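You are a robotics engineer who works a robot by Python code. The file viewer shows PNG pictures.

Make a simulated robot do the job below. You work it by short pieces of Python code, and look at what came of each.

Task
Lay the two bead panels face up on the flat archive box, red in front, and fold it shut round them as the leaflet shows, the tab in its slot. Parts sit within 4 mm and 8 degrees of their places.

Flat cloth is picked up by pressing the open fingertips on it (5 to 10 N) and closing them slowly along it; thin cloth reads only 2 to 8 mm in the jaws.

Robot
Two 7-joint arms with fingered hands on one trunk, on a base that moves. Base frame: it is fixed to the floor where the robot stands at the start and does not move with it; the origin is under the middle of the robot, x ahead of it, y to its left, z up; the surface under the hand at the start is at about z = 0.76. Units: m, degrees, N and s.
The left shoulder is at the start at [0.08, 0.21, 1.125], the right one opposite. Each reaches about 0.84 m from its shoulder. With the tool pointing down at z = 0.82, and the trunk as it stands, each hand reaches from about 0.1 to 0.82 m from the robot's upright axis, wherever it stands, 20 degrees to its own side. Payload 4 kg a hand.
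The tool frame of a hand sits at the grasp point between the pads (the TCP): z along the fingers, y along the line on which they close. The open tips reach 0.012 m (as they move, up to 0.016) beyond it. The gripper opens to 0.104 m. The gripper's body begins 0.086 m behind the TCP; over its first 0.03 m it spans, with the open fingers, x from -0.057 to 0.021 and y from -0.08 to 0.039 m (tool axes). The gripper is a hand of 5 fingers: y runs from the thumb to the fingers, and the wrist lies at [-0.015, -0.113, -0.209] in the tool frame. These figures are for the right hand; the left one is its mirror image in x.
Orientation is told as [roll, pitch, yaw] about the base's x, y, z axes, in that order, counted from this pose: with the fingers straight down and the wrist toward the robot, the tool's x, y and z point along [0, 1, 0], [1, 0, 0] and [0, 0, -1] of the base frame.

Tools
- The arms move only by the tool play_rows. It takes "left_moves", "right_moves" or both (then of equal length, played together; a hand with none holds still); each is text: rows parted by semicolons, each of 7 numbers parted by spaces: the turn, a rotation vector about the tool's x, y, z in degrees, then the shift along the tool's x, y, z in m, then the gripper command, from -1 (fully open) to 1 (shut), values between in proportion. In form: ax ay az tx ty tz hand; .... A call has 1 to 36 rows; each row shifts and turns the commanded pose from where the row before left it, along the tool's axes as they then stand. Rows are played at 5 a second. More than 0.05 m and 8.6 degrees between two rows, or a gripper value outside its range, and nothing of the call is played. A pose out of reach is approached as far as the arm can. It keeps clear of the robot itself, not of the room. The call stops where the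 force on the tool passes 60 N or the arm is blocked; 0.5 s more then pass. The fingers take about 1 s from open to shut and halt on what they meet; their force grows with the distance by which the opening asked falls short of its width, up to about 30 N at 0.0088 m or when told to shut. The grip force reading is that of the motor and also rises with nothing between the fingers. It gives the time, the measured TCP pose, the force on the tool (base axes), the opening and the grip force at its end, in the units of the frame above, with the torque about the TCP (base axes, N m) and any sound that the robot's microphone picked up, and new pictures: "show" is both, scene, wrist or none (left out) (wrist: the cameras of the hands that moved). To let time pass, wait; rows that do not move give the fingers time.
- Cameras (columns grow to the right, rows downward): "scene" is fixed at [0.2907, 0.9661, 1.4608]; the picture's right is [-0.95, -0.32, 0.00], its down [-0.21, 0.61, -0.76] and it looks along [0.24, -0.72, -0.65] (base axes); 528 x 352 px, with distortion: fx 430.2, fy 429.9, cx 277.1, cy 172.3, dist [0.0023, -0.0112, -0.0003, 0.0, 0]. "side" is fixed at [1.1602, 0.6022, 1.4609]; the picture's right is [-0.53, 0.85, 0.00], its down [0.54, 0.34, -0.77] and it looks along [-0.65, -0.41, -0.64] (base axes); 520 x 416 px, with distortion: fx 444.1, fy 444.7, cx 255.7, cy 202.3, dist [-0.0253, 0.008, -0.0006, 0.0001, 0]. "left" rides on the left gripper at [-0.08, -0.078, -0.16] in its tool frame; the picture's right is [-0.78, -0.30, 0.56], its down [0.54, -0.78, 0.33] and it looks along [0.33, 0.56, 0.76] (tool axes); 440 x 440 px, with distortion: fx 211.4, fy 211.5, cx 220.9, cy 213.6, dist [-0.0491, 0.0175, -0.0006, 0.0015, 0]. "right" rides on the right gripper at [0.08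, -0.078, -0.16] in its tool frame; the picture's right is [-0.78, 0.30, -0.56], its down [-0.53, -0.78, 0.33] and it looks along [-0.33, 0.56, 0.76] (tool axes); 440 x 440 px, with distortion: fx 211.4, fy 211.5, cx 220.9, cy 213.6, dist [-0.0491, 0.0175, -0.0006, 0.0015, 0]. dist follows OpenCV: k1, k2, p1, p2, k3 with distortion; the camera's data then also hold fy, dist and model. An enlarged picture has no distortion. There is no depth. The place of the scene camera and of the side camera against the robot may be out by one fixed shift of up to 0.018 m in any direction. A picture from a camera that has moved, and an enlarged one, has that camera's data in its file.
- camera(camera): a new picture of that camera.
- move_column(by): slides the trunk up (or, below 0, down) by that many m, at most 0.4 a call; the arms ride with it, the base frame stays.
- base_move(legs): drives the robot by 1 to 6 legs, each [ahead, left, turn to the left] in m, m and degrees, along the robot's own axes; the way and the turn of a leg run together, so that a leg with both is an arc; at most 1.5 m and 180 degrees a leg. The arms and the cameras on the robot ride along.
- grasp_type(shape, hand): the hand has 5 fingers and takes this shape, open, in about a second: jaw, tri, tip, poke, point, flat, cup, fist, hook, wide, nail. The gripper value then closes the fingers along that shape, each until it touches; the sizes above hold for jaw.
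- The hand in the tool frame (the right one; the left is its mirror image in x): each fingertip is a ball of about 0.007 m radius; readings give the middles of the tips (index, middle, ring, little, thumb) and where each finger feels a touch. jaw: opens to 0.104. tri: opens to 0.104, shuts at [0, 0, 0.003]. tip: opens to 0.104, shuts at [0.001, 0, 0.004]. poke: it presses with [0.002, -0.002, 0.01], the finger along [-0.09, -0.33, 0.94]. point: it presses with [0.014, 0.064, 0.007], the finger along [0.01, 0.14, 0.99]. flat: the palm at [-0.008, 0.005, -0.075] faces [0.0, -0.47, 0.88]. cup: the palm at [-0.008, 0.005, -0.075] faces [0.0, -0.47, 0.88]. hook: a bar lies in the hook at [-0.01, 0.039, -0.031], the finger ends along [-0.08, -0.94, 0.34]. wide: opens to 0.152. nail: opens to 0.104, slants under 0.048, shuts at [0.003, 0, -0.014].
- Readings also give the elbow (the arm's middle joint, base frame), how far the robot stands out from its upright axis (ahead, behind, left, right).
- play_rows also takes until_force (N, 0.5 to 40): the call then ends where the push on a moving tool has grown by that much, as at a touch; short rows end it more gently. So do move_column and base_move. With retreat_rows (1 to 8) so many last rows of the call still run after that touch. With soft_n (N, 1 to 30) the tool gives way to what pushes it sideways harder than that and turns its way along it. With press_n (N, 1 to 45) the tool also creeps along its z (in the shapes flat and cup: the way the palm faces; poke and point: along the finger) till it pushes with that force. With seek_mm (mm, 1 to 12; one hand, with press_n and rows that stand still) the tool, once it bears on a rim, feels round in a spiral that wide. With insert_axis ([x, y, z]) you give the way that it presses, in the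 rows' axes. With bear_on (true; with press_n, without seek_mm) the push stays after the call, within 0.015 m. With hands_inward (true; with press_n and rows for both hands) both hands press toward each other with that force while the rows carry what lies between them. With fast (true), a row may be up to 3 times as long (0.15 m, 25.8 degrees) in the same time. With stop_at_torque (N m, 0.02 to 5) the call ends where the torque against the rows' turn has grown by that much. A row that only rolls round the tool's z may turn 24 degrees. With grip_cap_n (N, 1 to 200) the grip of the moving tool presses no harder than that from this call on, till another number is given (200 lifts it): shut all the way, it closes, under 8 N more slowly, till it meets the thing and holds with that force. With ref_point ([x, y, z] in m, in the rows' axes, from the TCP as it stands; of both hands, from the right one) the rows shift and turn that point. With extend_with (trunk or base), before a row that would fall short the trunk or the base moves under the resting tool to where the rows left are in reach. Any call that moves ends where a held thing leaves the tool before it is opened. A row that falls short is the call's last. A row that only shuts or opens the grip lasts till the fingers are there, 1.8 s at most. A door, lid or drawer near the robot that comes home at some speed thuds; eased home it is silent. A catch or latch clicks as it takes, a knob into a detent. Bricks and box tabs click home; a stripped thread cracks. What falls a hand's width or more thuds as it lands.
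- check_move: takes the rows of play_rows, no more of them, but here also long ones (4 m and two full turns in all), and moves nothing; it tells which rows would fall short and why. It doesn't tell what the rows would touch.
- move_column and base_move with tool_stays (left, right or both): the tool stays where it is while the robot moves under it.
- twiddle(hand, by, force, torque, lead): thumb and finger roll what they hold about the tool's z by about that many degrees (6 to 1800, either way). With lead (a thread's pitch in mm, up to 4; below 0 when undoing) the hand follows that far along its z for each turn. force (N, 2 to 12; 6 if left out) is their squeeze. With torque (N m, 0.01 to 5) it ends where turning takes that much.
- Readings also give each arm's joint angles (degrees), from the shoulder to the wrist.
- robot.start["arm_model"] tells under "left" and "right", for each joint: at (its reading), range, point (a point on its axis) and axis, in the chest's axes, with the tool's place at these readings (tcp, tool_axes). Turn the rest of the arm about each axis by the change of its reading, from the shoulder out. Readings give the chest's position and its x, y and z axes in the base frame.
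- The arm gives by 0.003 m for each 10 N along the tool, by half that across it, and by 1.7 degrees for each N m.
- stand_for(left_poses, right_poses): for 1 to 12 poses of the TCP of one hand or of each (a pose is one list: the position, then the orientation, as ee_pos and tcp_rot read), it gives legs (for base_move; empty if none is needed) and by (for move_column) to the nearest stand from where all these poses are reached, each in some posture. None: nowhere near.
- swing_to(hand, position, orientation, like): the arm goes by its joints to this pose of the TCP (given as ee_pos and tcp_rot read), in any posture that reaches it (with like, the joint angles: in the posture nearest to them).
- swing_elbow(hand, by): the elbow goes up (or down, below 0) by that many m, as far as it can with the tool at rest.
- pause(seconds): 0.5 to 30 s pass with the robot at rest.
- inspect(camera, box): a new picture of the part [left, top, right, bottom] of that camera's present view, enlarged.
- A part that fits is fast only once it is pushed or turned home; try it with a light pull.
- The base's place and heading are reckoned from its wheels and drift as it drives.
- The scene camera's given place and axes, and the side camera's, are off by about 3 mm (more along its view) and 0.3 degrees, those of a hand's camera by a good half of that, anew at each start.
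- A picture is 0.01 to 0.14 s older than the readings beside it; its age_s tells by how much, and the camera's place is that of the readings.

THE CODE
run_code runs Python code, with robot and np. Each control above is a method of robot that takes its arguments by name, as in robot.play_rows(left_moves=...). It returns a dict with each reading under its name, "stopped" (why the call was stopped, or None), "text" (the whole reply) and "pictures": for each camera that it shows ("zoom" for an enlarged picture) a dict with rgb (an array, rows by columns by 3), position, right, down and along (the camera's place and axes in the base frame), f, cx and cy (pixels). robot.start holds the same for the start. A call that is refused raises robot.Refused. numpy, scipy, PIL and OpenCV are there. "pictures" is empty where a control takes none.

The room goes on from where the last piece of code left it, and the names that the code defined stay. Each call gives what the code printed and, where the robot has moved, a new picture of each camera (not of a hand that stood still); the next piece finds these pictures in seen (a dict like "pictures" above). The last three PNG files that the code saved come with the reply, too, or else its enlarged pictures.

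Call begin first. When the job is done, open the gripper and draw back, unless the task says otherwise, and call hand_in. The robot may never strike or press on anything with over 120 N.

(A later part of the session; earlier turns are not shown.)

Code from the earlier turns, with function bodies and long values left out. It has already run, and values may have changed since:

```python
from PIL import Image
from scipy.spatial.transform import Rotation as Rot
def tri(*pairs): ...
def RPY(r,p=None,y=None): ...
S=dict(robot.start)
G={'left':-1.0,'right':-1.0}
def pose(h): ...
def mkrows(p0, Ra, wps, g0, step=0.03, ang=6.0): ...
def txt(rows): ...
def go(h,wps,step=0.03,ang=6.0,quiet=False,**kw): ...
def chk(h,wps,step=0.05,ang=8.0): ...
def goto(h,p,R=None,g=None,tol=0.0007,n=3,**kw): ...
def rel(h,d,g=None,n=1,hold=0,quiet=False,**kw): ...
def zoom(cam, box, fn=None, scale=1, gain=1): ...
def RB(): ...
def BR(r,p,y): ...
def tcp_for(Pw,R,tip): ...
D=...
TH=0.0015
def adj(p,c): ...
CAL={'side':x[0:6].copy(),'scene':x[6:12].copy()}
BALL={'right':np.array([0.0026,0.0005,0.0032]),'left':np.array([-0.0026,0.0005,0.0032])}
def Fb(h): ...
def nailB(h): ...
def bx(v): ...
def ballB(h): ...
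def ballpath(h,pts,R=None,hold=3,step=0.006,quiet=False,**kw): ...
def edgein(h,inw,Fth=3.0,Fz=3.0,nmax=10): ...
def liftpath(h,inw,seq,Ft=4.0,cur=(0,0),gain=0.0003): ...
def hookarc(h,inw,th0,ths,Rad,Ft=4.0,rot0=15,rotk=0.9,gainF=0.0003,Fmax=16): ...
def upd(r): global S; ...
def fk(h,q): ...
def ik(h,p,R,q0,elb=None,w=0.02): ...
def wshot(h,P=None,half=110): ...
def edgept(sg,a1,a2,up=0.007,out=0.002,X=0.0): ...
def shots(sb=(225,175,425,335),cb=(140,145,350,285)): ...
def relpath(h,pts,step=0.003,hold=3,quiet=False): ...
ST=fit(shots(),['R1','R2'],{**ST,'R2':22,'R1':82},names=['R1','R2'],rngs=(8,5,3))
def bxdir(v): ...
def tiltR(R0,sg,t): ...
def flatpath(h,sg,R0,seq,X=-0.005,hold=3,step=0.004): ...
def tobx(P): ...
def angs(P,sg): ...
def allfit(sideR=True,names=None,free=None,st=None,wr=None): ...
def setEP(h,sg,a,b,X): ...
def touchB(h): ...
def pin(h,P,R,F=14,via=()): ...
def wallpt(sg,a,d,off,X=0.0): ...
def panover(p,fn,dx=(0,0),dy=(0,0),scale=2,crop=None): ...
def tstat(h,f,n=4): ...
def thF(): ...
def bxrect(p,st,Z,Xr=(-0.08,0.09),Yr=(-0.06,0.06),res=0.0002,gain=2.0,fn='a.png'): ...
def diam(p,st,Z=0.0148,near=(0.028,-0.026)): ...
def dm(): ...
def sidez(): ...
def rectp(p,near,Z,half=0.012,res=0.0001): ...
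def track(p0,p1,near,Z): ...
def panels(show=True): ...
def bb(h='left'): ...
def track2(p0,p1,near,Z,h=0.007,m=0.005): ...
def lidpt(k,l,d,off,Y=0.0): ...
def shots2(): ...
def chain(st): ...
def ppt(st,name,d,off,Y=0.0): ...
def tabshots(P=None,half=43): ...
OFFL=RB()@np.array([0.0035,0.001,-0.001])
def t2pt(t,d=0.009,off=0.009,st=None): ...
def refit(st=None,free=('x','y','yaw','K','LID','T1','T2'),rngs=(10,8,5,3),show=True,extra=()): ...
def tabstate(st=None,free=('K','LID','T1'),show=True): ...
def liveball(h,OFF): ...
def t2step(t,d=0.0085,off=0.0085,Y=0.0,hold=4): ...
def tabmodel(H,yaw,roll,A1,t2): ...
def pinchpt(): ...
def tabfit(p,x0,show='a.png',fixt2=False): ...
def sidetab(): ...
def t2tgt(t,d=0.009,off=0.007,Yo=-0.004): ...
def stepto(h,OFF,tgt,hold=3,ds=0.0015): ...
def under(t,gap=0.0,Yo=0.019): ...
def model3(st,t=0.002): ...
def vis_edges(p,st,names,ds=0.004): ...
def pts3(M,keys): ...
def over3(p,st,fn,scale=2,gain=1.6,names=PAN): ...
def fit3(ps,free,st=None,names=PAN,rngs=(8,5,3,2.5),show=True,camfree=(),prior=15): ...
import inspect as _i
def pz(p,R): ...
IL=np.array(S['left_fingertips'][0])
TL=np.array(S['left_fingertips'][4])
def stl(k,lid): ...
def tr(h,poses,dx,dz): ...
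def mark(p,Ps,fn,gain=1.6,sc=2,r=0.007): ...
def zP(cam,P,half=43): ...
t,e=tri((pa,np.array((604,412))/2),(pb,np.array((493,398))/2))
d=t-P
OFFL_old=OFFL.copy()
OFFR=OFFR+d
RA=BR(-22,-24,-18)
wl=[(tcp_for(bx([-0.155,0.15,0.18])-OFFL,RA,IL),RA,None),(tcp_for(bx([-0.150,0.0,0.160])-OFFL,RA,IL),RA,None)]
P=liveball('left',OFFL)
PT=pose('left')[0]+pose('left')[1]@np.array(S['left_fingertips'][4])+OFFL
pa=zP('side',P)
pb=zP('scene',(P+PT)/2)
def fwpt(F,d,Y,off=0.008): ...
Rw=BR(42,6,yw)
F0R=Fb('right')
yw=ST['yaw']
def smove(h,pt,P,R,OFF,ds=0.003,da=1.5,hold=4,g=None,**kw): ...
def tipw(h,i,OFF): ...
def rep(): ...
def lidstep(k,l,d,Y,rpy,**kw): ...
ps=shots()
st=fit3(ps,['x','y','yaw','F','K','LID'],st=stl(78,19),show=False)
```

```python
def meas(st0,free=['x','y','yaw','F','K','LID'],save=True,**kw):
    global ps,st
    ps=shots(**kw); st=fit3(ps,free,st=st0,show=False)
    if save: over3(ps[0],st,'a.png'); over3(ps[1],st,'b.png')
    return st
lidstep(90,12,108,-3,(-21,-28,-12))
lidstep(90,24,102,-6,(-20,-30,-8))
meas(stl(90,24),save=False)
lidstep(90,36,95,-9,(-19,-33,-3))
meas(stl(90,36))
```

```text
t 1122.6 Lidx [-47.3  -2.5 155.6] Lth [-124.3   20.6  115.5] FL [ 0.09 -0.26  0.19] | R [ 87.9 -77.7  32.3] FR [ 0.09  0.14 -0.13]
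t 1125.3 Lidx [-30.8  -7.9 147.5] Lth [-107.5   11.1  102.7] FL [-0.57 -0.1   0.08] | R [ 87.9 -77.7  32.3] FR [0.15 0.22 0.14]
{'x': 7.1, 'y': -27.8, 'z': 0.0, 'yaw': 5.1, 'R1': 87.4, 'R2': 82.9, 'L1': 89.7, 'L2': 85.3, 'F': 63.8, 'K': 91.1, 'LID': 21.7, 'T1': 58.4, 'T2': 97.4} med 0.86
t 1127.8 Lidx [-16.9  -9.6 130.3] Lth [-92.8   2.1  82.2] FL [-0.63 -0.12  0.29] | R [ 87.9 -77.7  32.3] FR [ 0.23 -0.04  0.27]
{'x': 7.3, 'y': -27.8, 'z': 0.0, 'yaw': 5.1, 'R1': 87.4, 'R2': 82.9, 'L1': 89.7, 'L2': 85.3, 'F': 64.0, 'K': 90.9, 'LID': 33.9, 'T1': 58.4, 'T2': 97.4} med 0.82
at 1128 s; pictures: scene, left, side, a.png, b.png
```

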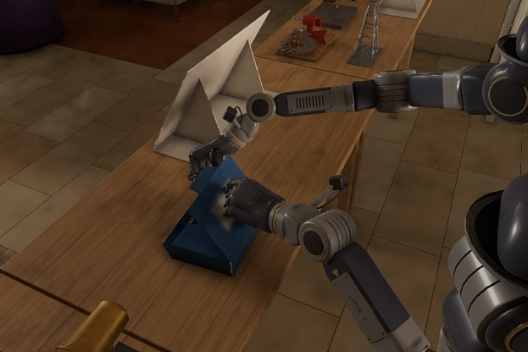

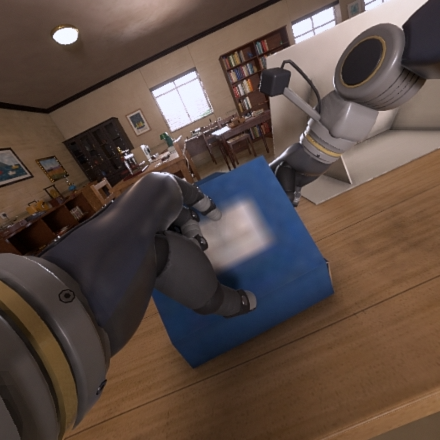

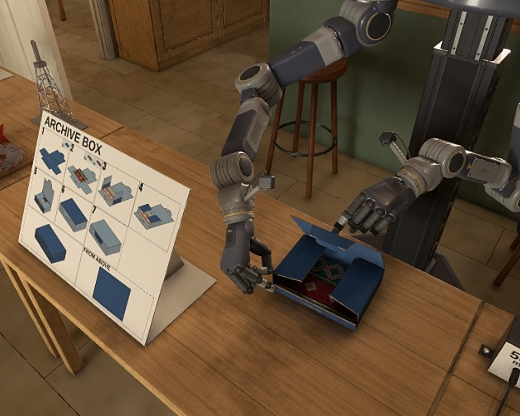

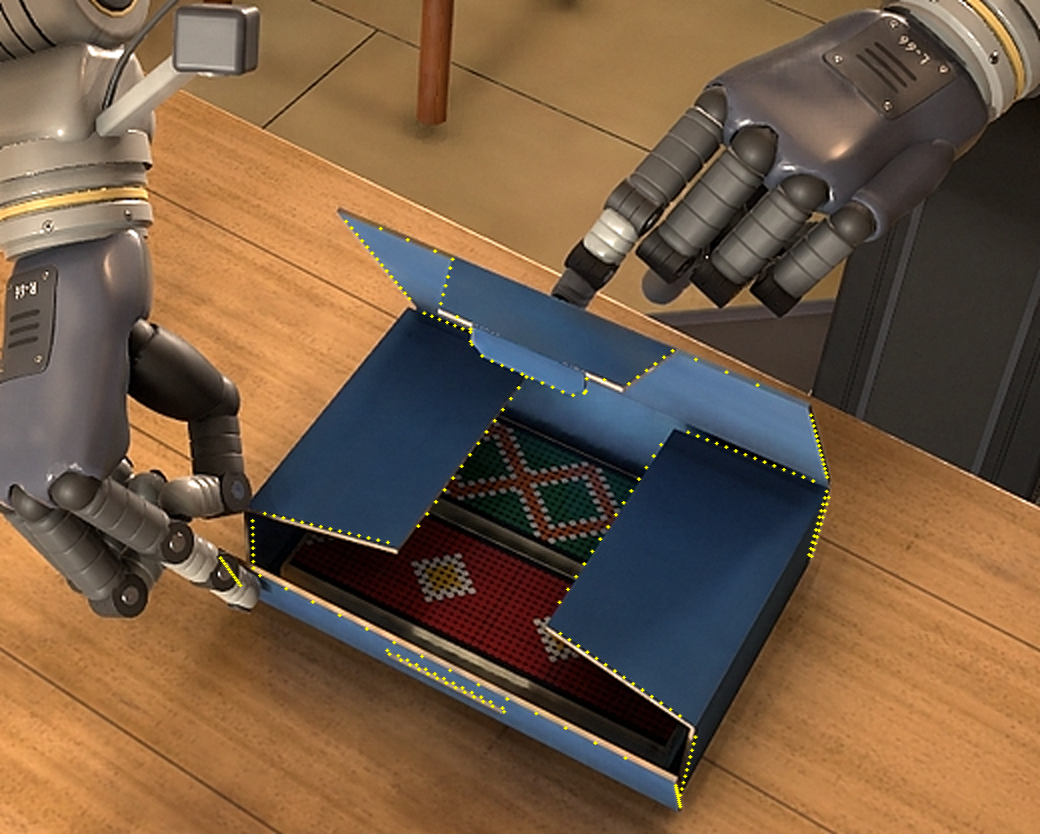

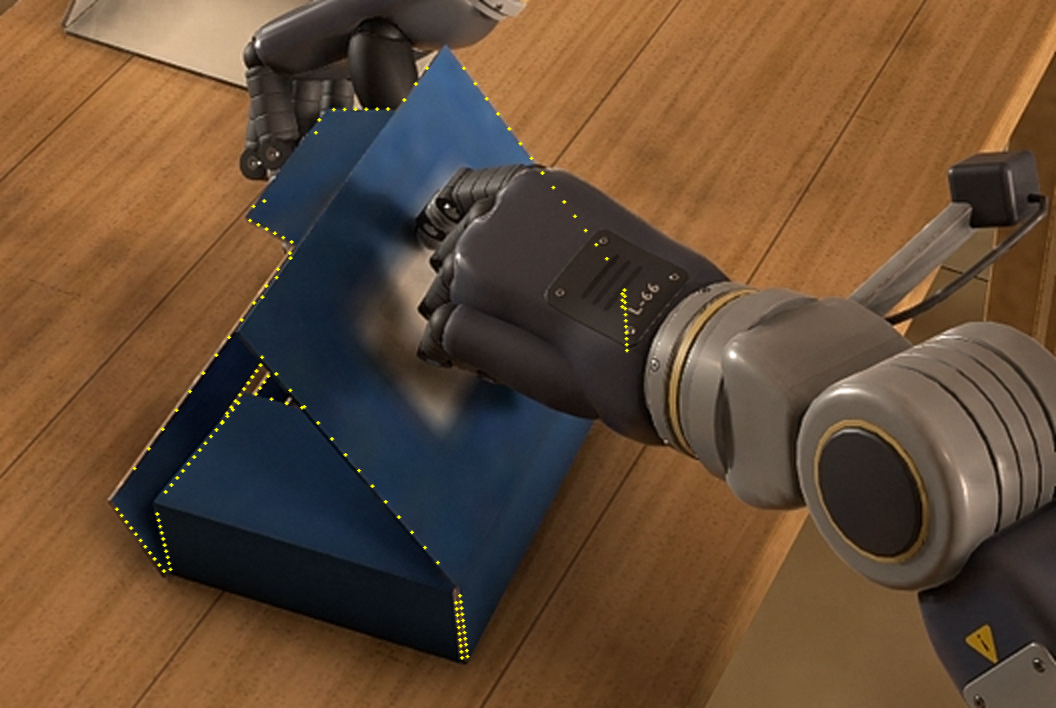

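```python
ST.update({k:st[k] for k in ('x','y','yaw')}); yw=ST['yaw']
OFFL=OFFL_old+RB()@np.array([-0.0018,0,0.0003])
Lit=np.linalg.norm(IL-TL)
def apose(phi,Xt,Zt,Y=-15,roll=-18,hinge=(-66.0,48.4)):
    a=np.radians(phi); n=np.array([-np.sin(a),np.cos(a)]); T=np.array([Xt,Zt]); 
    s=(8-np.dot(T-hinge,n))/(Lit*1000); th=a+np.arcsin(s); P=T+Lit*1000*np.array([np.cos(th),np.sin(th)])
    R0=RPY(roll,0,0); v=R0@(IL-TL); th0=np.arctan2(v[2],v[0])
    R=BR(roll,-np.degrees(th-th0),ST['yaw'])
    return bx(np.array([P[0],Y,P[1]])/1000),R,np.dot(P-hinge,[np.cos(a),np.sin(a)]),np.degrees(th)
for a in ((42,-83,58),(33,-81,45),(27,-79,38)):
    P,R,d,th=apose(*a); print(a,round(d,1),round(th,1))
    smove('left',IL,P,R,OFFL); rep()
meas(stl(90,63))
w=wshot('right',bx([0.04,-0.07,0.06]),80); Image.fromarray(np.clip(w['rgb']*1.5,0,255).astype(np.uint8)).resize((880,880)).save('c.png')
```

```text
(42, -83, 58) 82.3 35.2
t 1130.7 Lidx [-12.4 -17.7 112.7] Lth [-85.9 -17.7  59.6] FL [-0.47 -0.37  0.24] | R [ 88.3 -77.6  32.3] FR [ 0.13 -0.24 -0.19]
(33, -81, 45) 74.6 34.7
t 1133.0 Lidx [ -7.5 -12.5  94.7] Lth [-81.8 -11.8  42.8] FL [-0.14 -0.05  0.82] | R [ 88.4 -77.5  32.3] FR [-0.01 -0.05 -0.03]
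(27, -79, 38) 72.1 34.3
t 1134.7 Lidx [ -5.4 -19.7  89.5] Lth [-80.4 -19.5  37.8] FL [-0.5  -0.03  0.76] | R [ 88.4 -77.6  32.3] FR [ 0.19  0.11 -0.2 ]
{'x': 7.3, 'y': -28.0, 'z': 0.0, 'yaw': 5.1, 'R1': 87.4, 'R2': 82.9, 'L1': 89.7, 'L2': 85.3, 'F': 64.0, 'K': 91.4, 'LID': 58.9, 'T1': 58.4, 'T2': 97.4} med 0.51
at 1135 s; pictures: scene, left, side, a.png, b.png, c.png
```

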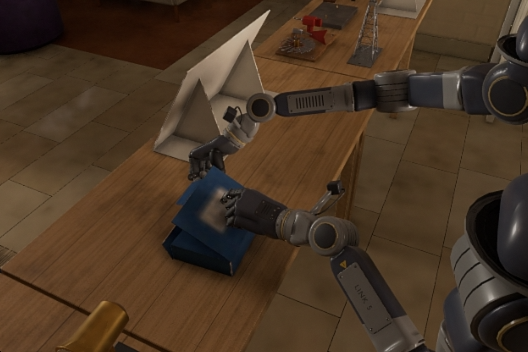

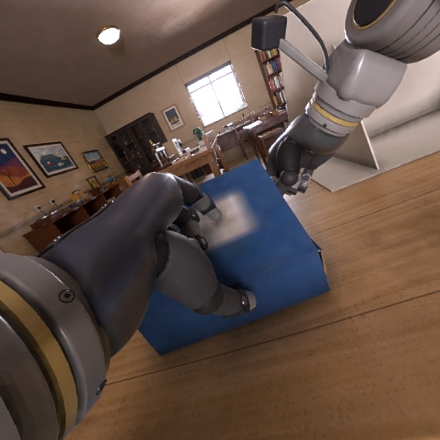

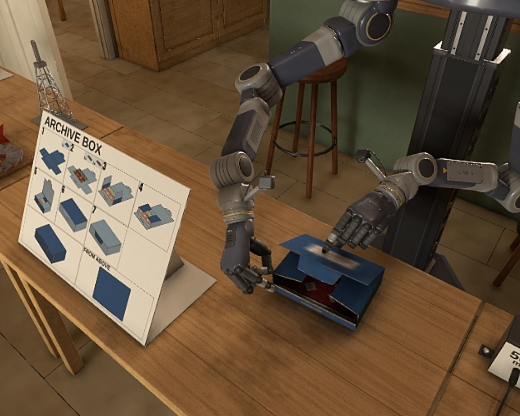

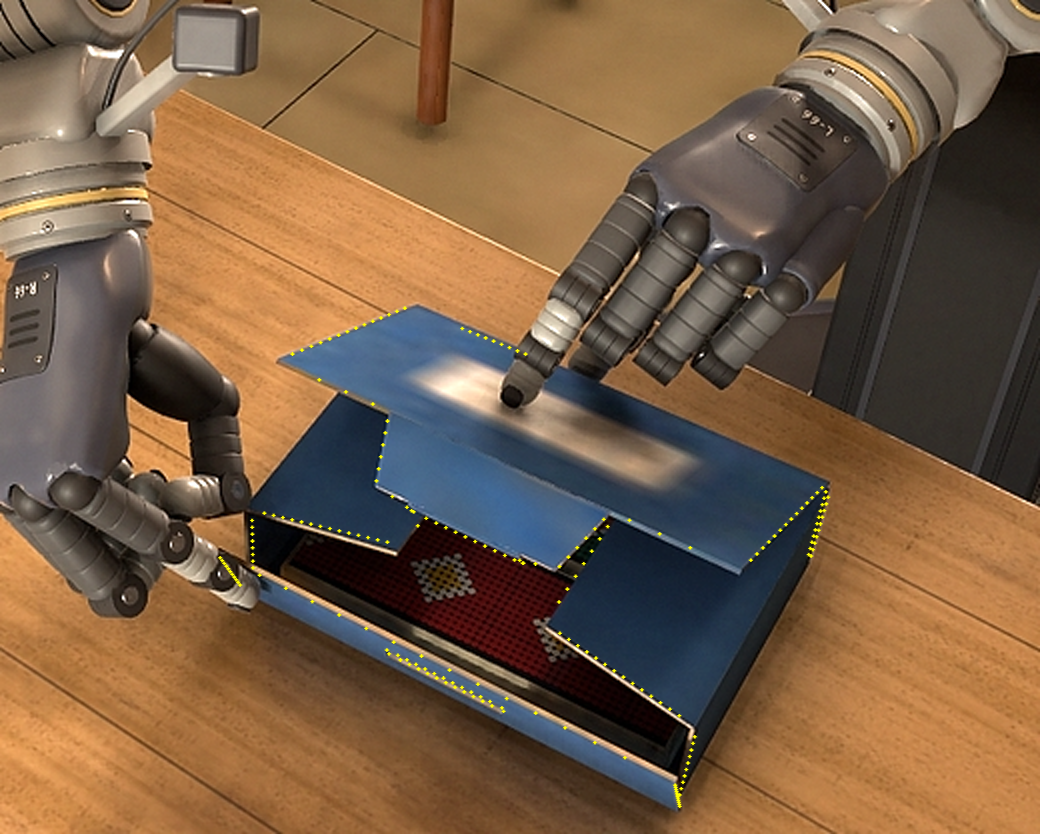

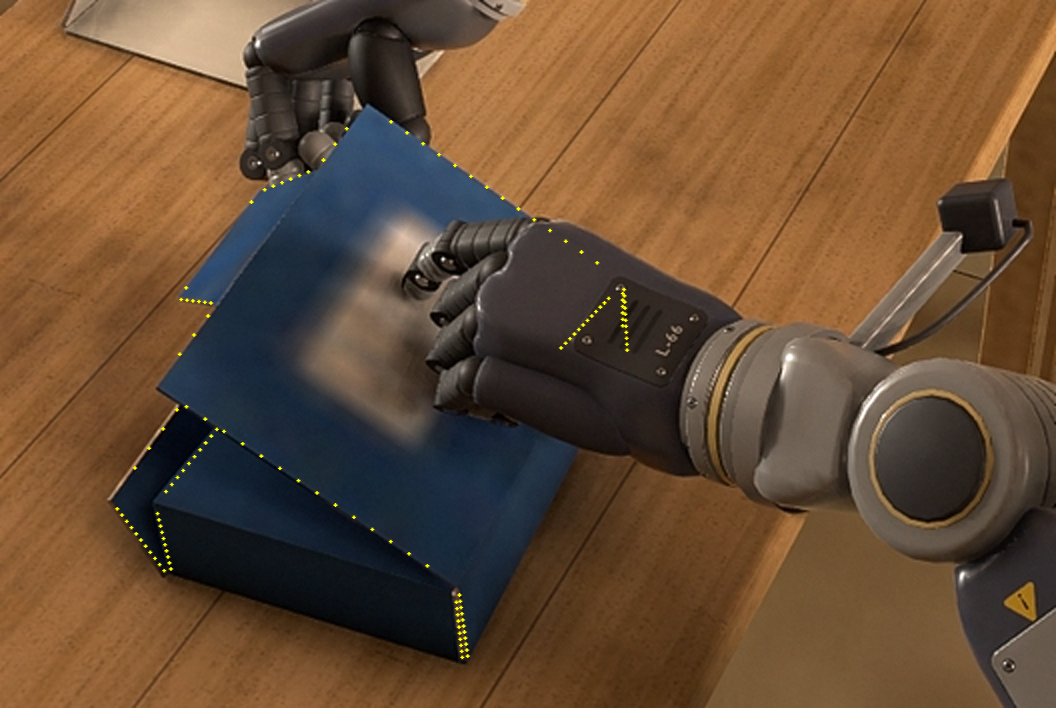

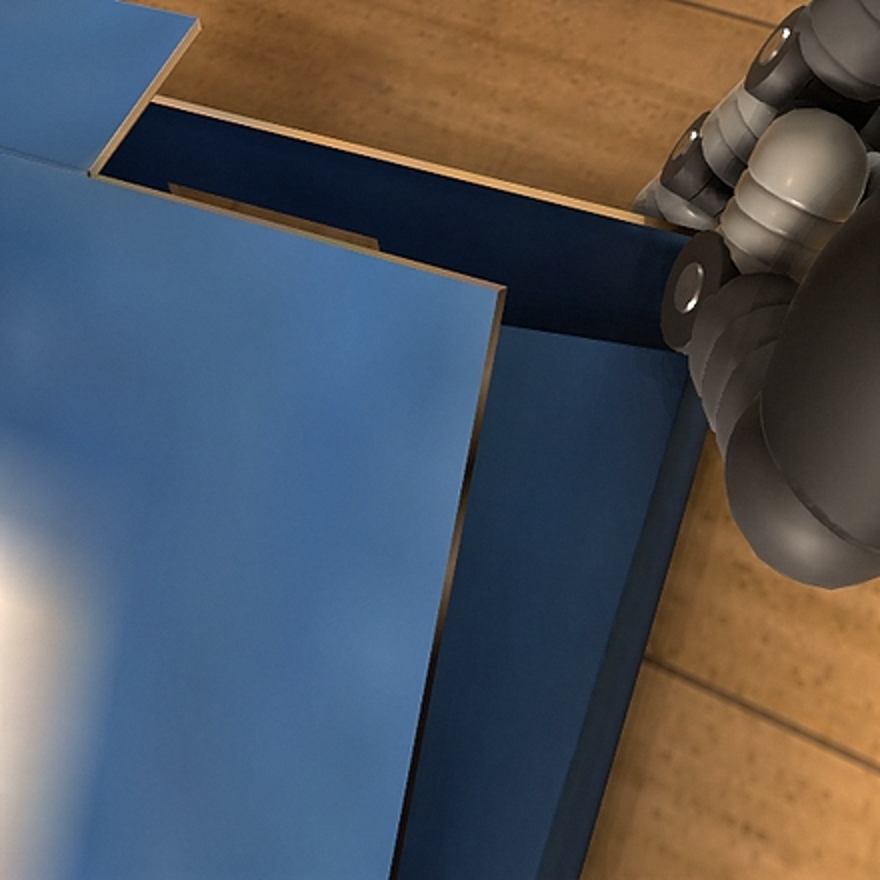

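```python
psA=shots()
t,e=tri((psA[0],np.array((236,493))/2),(ps2b:=adj(zoom('scene',(140,145,350,285)),CAL['scene']),np.array((343,183))/2)); print('thumb IP hub',(tobx(t)*1000).round(1),e)
t,e=tri((psA[0],np.array((178,543))/2),(ps2b,np.array((274,154))/2)); print('index PIP hub',(tobx(t)*1000).round(1),e)
t,e=tri((psA[0],np.array((226,573))/2),(ps2b,np.array((289,208))/2)); print('index DIP hub',(tobx(t)*1000).round(1),e)
P,R,d,th=apose(23,-76,36,Y=-19)
smove('left',IL,P,R,OFFL); rep()
P,R,d,th=apose(22,-74,36,Y=-19)
smove('left',IL,P,R,OFFL,ds=0.001); rep(); print(S.get('left_touch'),S.get('right_touch'))
meas(stl(91,66),save=False)
w=wshot('left',tipw('left',4,OFFL),50); Image.fromarray(np.clip(w['rgb']*1.5,0,255).astype(np.uint8)).resize((880,880)).save('c.png')
```

```text
thumb IP hub [ 71.  -92.4  60. ] [0.0006670444072846499, 0.0006670444072846369]
index PIP hub [106.3 -95.2  65. ] [0.0004365905186301673, 0.00043659051863026324]
index DIP hub [ 94.8 -82.   46. ] [0.0010747361451929414, 0.0010747361451929676]
t 1136.2 Lidx [  1.3 -16.8  85.9] Lth [-75.  -17.3  36.1] FL [-0.16  0.27  0.87] | R [ 88.4 -77.5  32.3] FR [-0.07  0.15 -0.07]
t 1137.7 Lidx [ -0.4 -18.   85.8] Lth [-75.7 -17.5  37.5] FL [-0.24  0.19  0.3 ] | R [ 88.4 -77.5  32.3] FR [-0.08 -0.34 -0.06]
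[[0.0055, 0.0483, 0.0114], None, None, None, None] None
{'x': 7.4, 'y': -28.3, 'z': 0.0, 'yaw': 5.2, 'R1': 87.4, 'R2': 82.9, 'L1': 89.7, 'L2': 85.3, 'F': 64.0, 'K': 92.1, 'LID': 63.8, 'T1': 58.4, 'T2': 97.4} med 0.71
at 1138 s; pictures: scene, left, side, c.png
```

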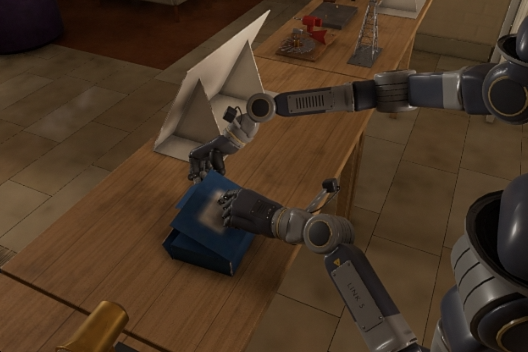

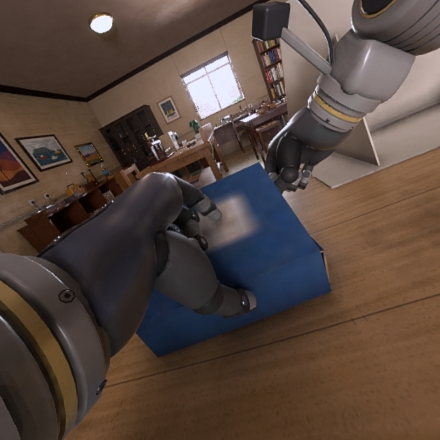

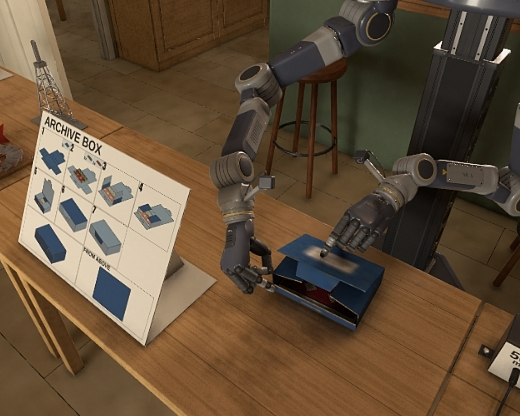

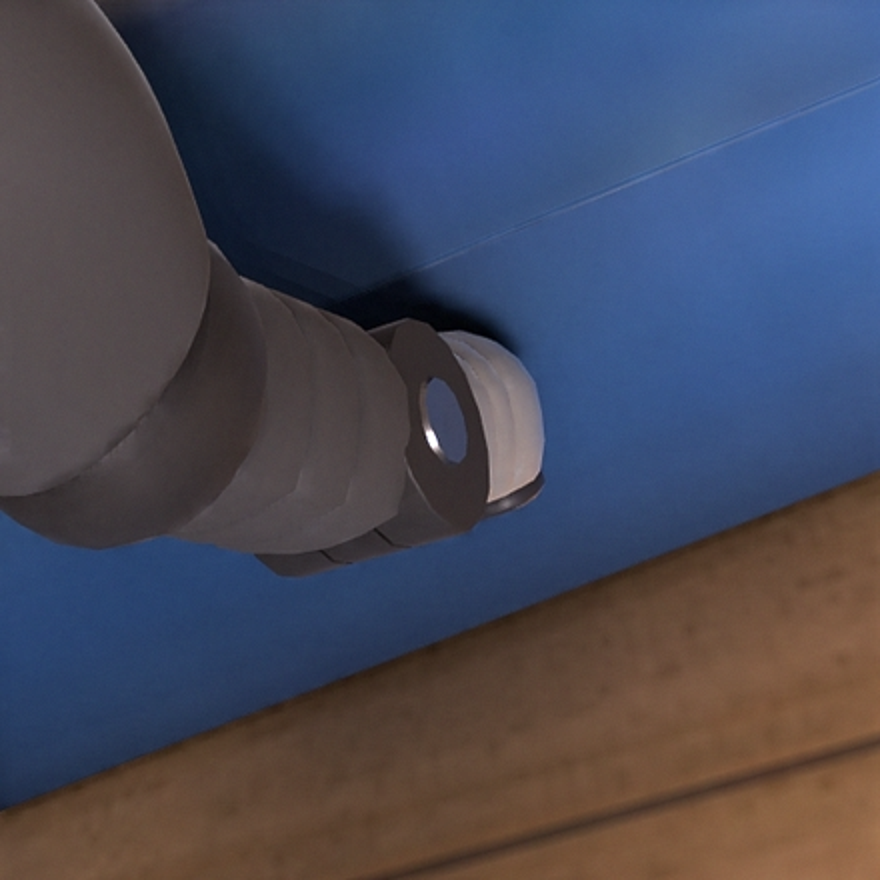

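```python
Rw=BR(50,6,yw+8)
chk('right',[(tcp_for(fwpt(66,0.037,-0.079)-OFFR,Rw,BALL['right']),Rw,None)])
smove('right',BALL['right'],fwpt(64,0.037,-0.079),Rw,OFFR,da=0.8); rep()
rel('left',bxdir([0.002,0,-0.001]),n=2,hold=3,quiet=True); rep()
for F,d in ((70,0.036),(76,0.036)):
    stepto('right',OFFR,fwpt(F,d,-0.079),hold=4); rep(); print(S.get('left_touch'),S.get('right_touch'))
s0=stl(91,65); s0['F']=75
meas(s0)
w=wshot('right',bx([0.06,-0.08,0.05]),80); Image.fromarray(np.clip(w['rgb']*1.5,0,255).astype(np.uint8)).resize((880,880)).save('c.png')
```

```text
every row is in reach
right fingertips at the last pose, as now bent (base frame): [[0.682, 0.327, 0.791], [0.687, 0.282, 0.815], [0.685, 0.265, 0.808], [0.684, 0.253, 0.803], [0.687, 0.297, 0.822]]
t 1141.7 Lidx [ -0.3 -18.   85.8] Lth [-75.6 -17.5  37.5] FL [-0.17  0.26  0.53] | R [ 90.2 -78.9  32. ] FR [ 0.11 -0.01 -0.12]
t 1142.8 Lidx [  1.2 -18.5  83.8] Lth [-74.1 -18.1  35.5] FL [-0.8   0.13  0.52] | R [ 89.9 -78.8  31.9] FR [-0.08 -0.34  0.03]
[ 1.6  0.2 -0.4] [ 0.16  0.28 -0.24]
t 1144.5 Lidx [  1.  -18.6  83.8] Lth [-73.4 -18.4  35.7] FL [-0.8  -0.32  0.5 ] | R [ 86.8 -78.9  32.2] FR [ 0.16  0.28 -0.24]
[[0.005, 0.0471, 0.0097], None, None, None, [0.0009, -0.0383, 0.007]] None
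[ 0.3  0.3 -0.4] [0.32 0.11 0.18]
t 1146.4 Lidx [  1.1 -18.8  83.7] Lth [-73.3 -18.6  35.6] FL [-0.79 -0.11  0.89] | R [ 82.1 -78.7  34.1] FR [0.32 0.11 0.18]
[[0.005, 0.0478, 0.0096], None, None, None, [0.0017, -0.0401, 0.0071]] [[0.004, -0.0053, 0.0024], None, None, None, None]
{'x': 8.2, 'y': -27.9, 'z': 0.0, 'yaw': 5.2, 'R1': 87.4, 'R2': 82.9, 'L1': 89.7, 'L2': 85.3, 'F': 72.2, 'K': 91.3, 'LID': 65.6, 'T1': 58.4, 'T2': 97.4} med 0.64
at 1146 s; pictures: scene, right, side, a.png, b.png, c.png
```

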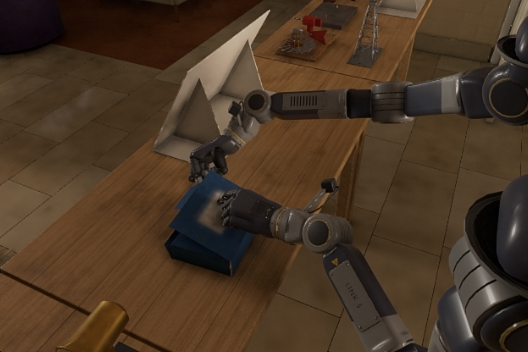

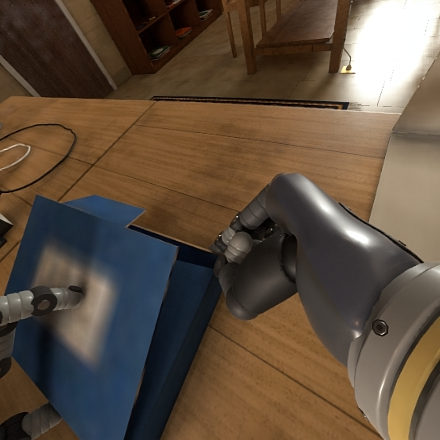

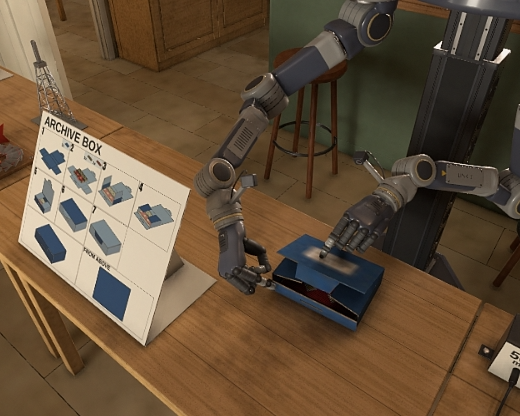

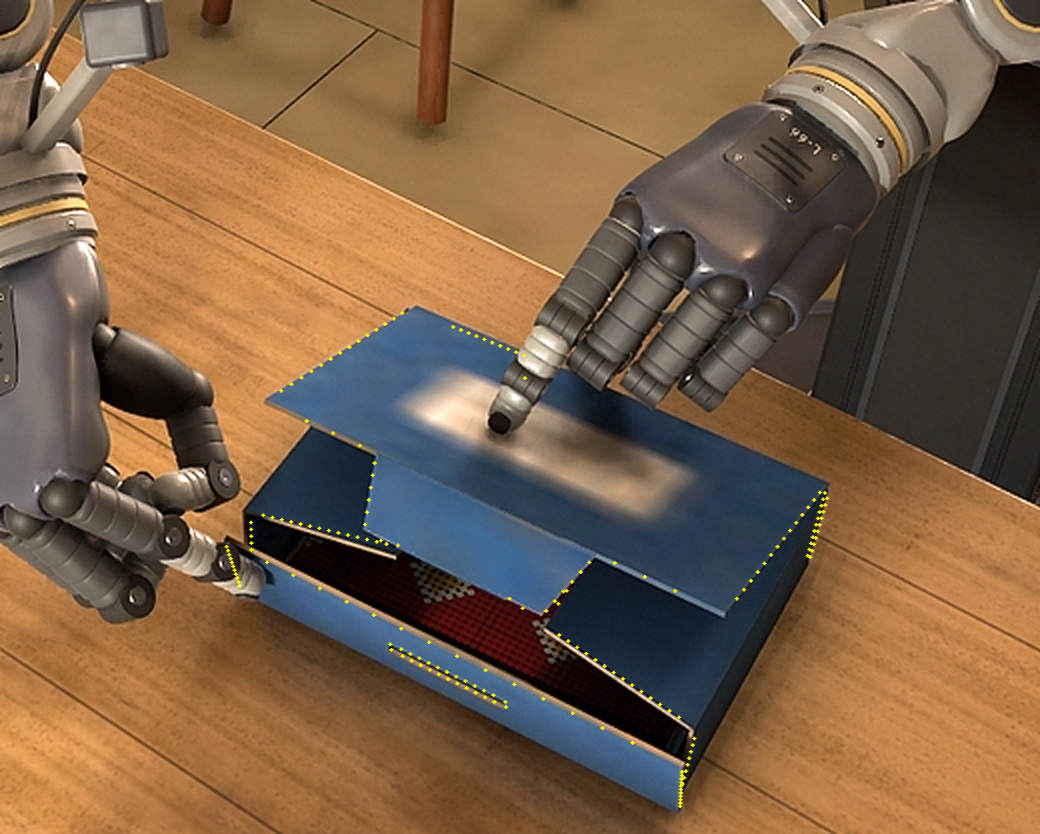

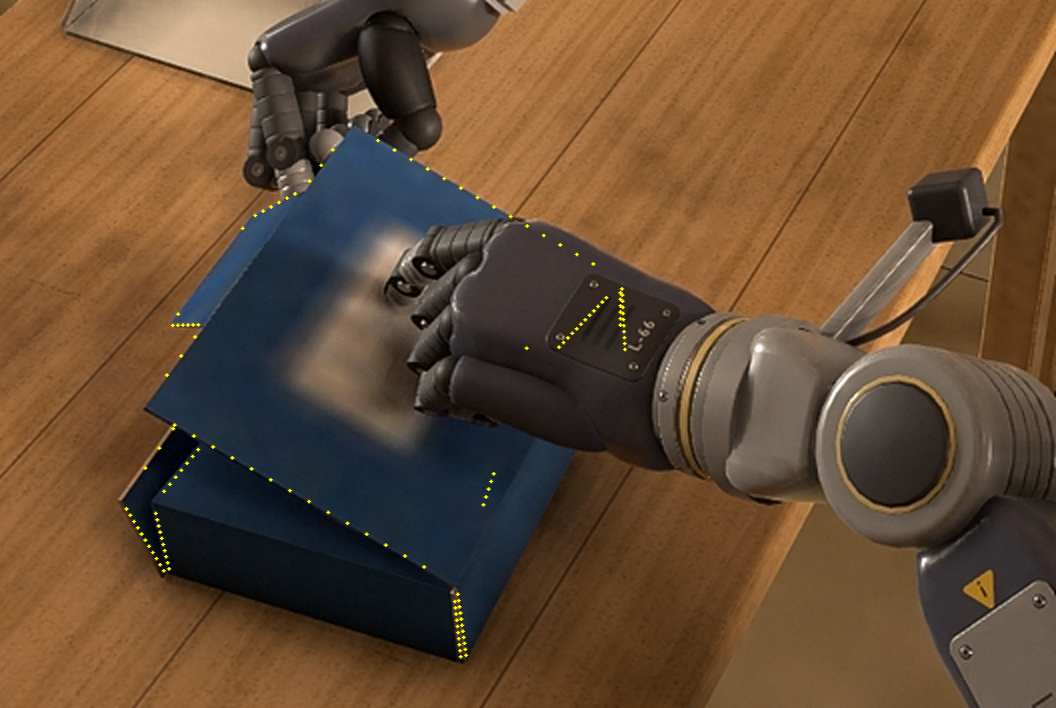

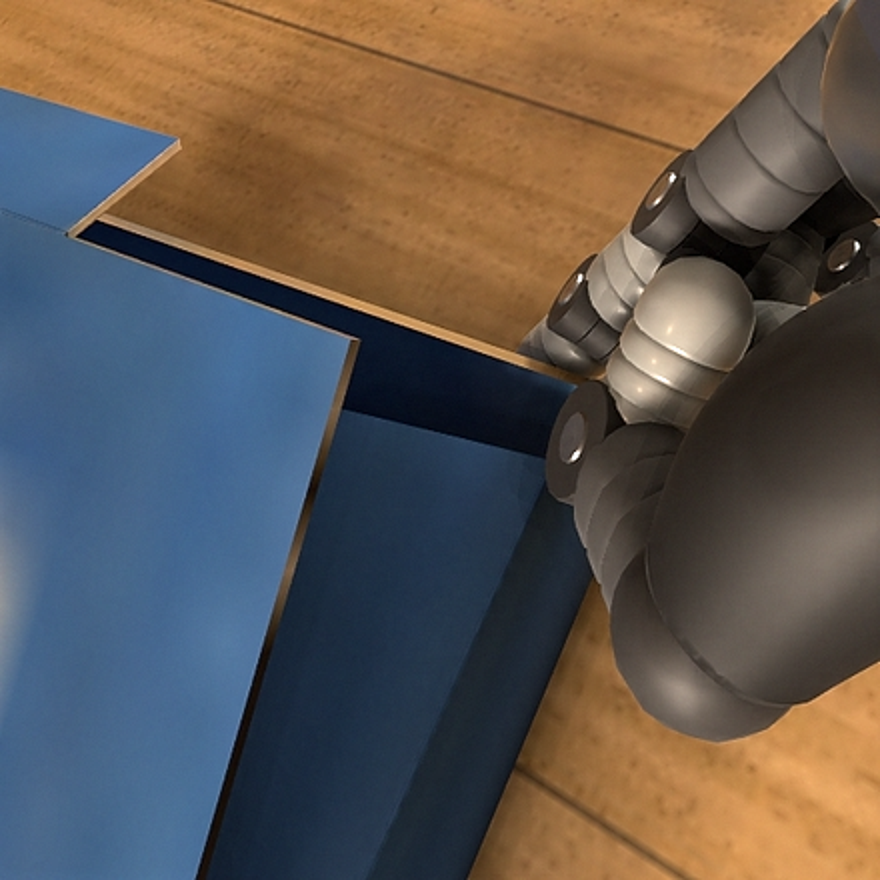

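```python
ST.update({k:st[k] for k in ('x','y','yaw')})
for F,d in ((82,0.036),(87,0.035),(91,0.035)):
    stepto('right',OFFR,fwpt(F,d,-0.079),hold=4); rep()
s0=stl(91,65); s0['F']=87
meas(s0)
w=wshot('right',bx([0.06,-0.08,0.05]),80); Image.fromarray(np.clip(w['rgb']*1.5,0,255).astype(np.uint8)).resize((880,880)).save('c.png')
```

```text
[ 1.7 -0.2  1.6] [ 0.73 -0.21 -0.32]
t 1148.1 Lidx [ -2.3 -18.6  81.3] Lth [-68.7 -17.5  38.7] FL [-0.94  0.1   0.36] | R [ 80.  -79.4  37.6] FR [ 0.73 -0.21 -0.32]
[ 1.6 -0.6  1.2] [ 1.4  -0.18  0.43]
t 1149.6 Lidx [ -1.9 -19.   82.3] Lth [-68.8 -17.6  38.7] FL [-0.89  0.42  0.33] | R [ 76.7 -79.7  37.3] FR [ 1.4  -0.18  0.43]
[1.6 2.2 0.3] [ 2.26 -0.62  0.19]
t 1151.3 Lidx [ -2.1 -19.1  82.4] Lth [-70.2 -17.8  38.5] FL [-1.65  0.5   0.67] | R [ 74.6 -76.9  37. ] FR [ 2.26 -0.62  0.19]
{'x': 13.1, 'y': -26.8, 'z': 0.0, 'yaw': 3.4, 'R1': 87.4, 'R2': 82.9, 'L1': 89.7, 'L2': 85.3, 'F': 89.7, 'K': 90.5, 'LID': 66.0, 'T1': 58.4, 'T2': 97.4} med 0.8
at 1151 s; pictures: scene, right, left, side, a.png, b.png, c.png
```

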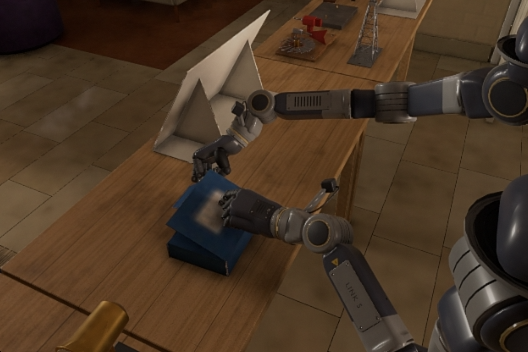

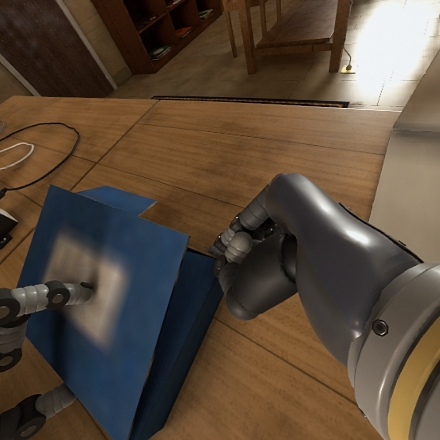

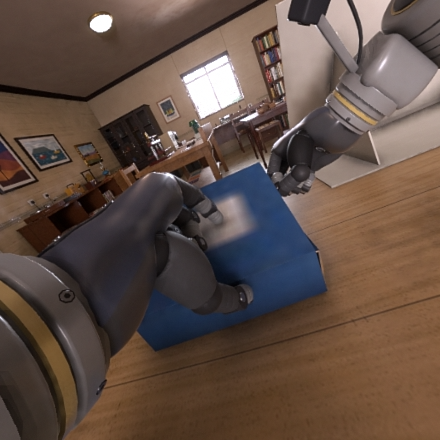

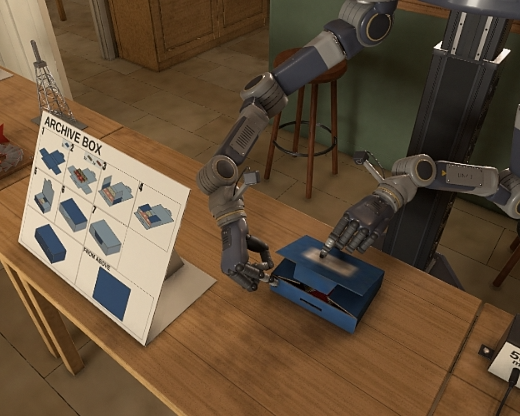

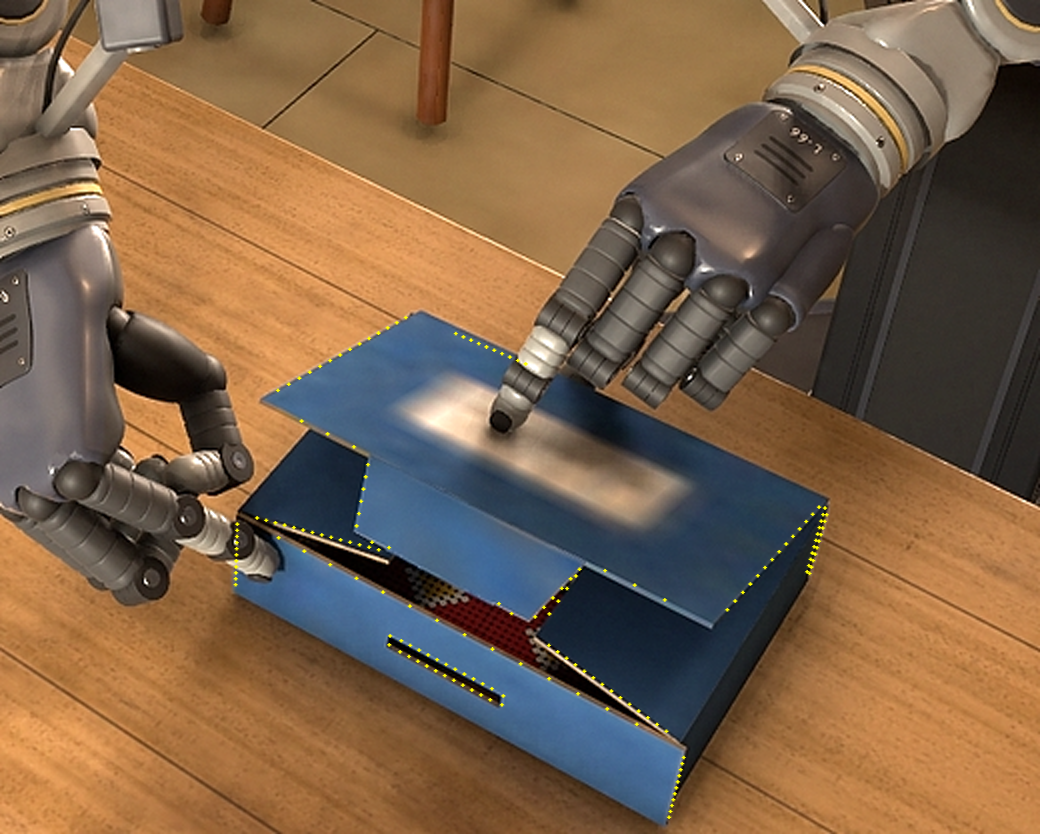

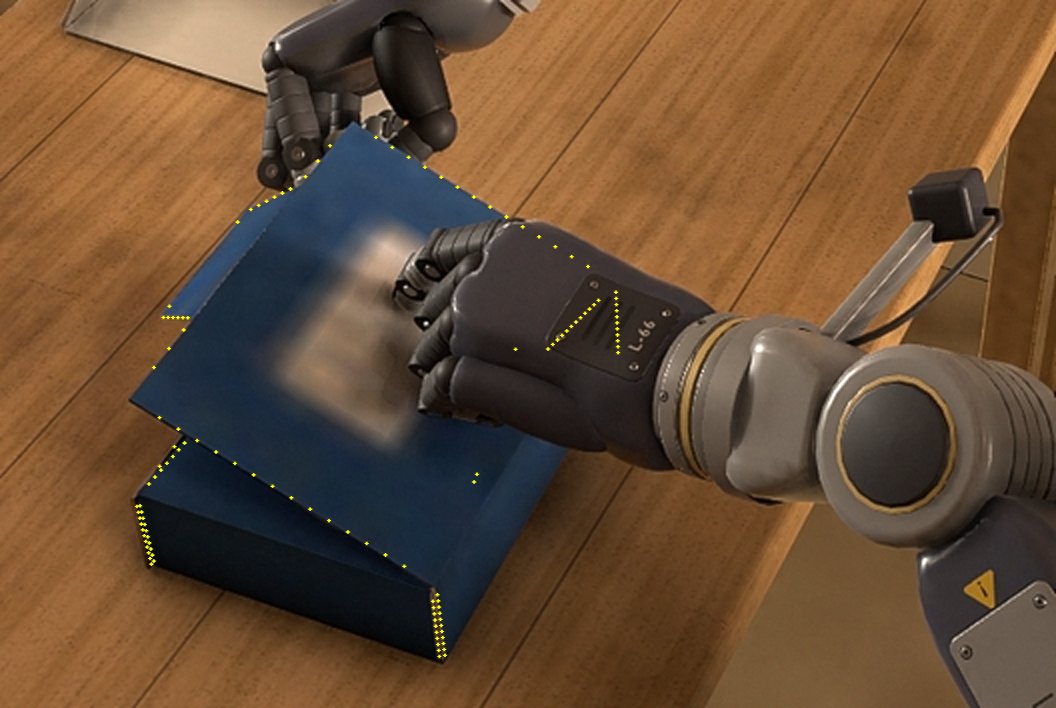

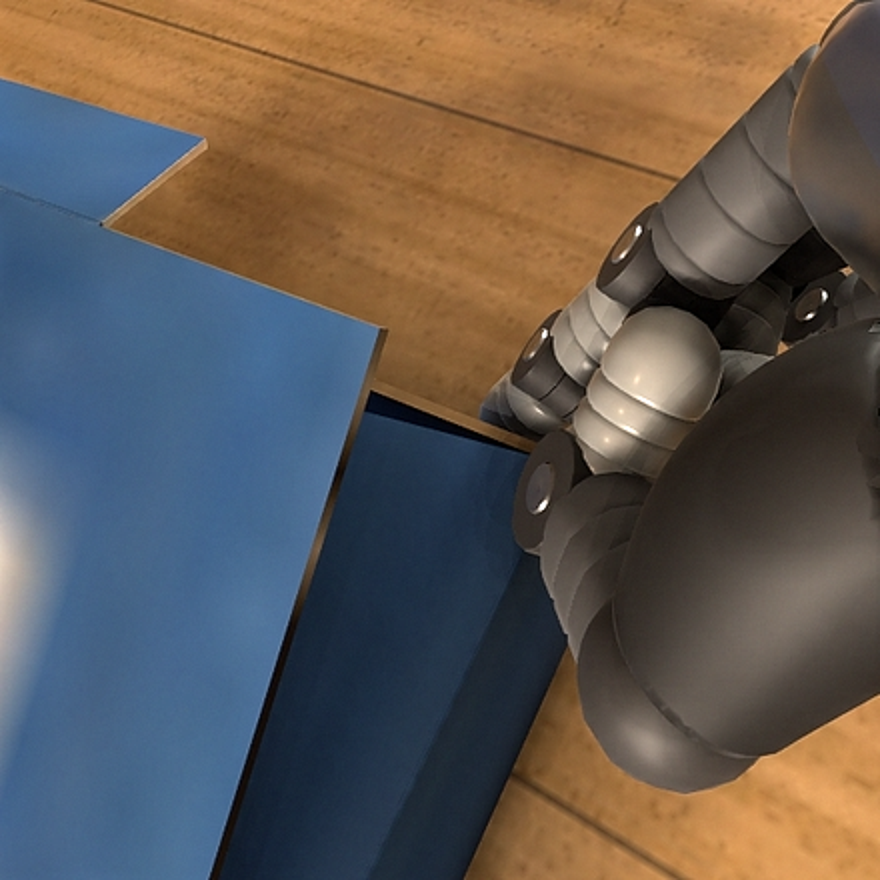

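```python
ST.update({k:st[k] for k in ('x','y','yaw','F','K','LID')})
rep(); print(S['text'][:1400])
```

```text
t 1151.3 Lidx [ -6.5 -20.   82.4] Lth [-74.6 -20.9  38.5] FL [-1.65  0.5   0.67] | R [ 71.9 -75.4  37. ] FR [ 2.26 -0.62  0.19]
t: 1151.3
left_ee_pos: [0.5587, 0.3925, 0.8236]
left_tcp_rot: [-18.3, -33.4, -1.0]
left_wrist_force: [-1.1, 0.6, 1.1]
left_mean force: [-1.59, 0.67, 0.67]
left_moment: [-0.02, 0.0, -0.05]
left_width: 0.0677
left_grasp_force: 1.3
left_shape: tip
left_fingertips: [[-0.0006, 0.0409, 0.004], [0.0086, -0.0039, -0.0489], [0.0248, -0.0074, -0.0561], [0.036, -0.0077, -0.0626], [0.0, -0.0401, 0.0029]]
left_touch: [[0.006, 0.0439, 0.0114], -, -, -, [0.0007, -0.0338, 0.0069]]
left_joint angles: [22.8, 5.7, -61.0, 103.6, -37.5, -44.8, 58.8]
left_elbow: [0.1665, 0.6814, 0.819]
right_ee_pos: [0.6699, 0.3256, 0.7954]
right_tcp_rot: [49.9, 6.1, 7.0]
right_wrist_force: [0.9, -0.3, 1.4]
right_mean force: [2.18, -0.85, 0.19]
right_moment: [0.03, -0.02, 0.0]
right_width: 0.0002
right_grasp_force: 0.1
right_shape: poke
right_fingertips: [[0.0023, 0.0009, 0.0029], [-0.0089, -0.0034, -0.0474], [-0.0255, -0.0071, -0.0546], [-0.0369, -0.0085, -0.0611], [0.0066, -0.0031, -0.041]]
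right_touch: [[0.0029, -0.0052, 0.0041], -, -, -, -]
right_joint angles: [28.2, 59.4, -70.6, 47.0, 105.2, -50.1, -0.1]
right_elbow: [0.2975, 0.0806, 0.9615]
right joints allow a turn about the tool's z of: [90.0, -40.0]
trunk travel left (down, up): [-0.495, 0.345]
robot x, y, heading: [0.0436, 0.4622, -7.0]
stands out: [0.701, 0.27, 0.3, 0.42]
chest position: [0.0462, 0.4604, 1.1191]
chest axes: [[0.9931, -0.1172, -0.0025], [0
at 1151 s; pictures: none, as the robot has not moved
```

```python
R0=RPY(42,6,0)
hub=R0.T@(np.array([71,-92.4,60])-[88.4,-77.6,32.3])/1000; dip=R0.T@(np.array([94.8,-82,46])-[88.4,-77.6,32.3])/1000
print(hub,dip)
def rclear():
    p,R=pose('right'); T=p+R@BALL['right']+OFFR; a=np.linspace(0,2*np.pi,36)
    for n,c,r in (('hub',hub,0.008),('dip',dip,0.007)):
        Q=np.array([tobx(T+R@(c+r*np.array([0,np.cos(x),np.sin(x)]))) for x in a])*1000
        print(n,'maxY',Q[np.argmax(Q[:,1])].round(1),'minX',Q[np.argmin(Q[:,0])].round(1))
rclear()
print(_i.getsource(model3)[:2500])
```

```text
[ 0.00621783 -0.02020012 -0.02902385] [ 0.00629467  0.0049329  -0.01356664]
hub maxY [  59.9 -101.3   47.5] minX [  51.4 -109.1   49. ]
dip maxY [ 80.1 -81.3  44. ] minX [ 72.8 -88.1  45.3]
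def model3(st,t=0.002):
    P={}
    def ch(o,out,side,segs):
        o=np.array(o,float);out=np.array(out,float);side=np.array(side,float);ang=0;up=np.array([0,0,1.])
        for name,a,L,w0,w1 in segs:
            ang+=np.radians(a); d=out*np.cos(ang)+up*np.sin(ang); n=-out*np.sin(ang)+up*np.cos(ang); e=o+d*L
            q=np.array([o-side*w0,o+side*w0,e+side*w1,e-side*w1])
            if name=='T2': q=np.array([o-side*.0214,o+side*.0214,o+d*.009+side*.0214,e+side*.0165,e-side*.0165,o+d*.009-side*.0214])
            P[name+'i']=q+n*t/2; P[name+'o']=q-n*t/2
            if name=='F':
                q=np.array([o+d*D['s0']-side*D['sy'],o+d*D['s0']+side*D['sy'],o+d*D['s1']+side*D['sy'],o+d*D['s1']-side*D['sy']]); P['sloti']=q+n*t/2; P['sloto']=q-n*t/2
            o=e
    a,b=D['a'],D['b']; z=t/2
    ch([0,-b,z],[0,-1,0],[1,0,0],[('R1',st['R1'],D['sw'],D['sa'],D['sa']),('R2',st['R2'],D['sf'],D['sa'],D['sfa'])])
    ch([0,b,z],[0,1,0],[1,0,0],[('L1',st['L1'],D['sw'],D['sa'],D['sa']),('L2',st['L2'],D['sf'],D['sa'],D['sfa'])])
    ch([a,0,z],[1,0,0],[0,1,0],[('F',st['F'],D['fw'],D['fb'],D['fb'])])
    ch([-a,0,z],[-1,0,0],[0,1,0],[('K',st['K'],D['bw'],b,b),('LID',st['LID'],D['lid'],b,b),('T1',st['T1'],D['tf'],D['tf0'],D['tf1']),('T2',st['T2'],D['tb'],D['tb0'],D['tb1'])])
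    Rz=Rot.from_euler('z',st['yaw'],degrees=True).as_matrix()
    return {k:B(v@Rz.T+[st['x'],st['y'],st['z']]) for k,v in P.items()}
at 1151 s; pictures: none, as the robot has not moved
```

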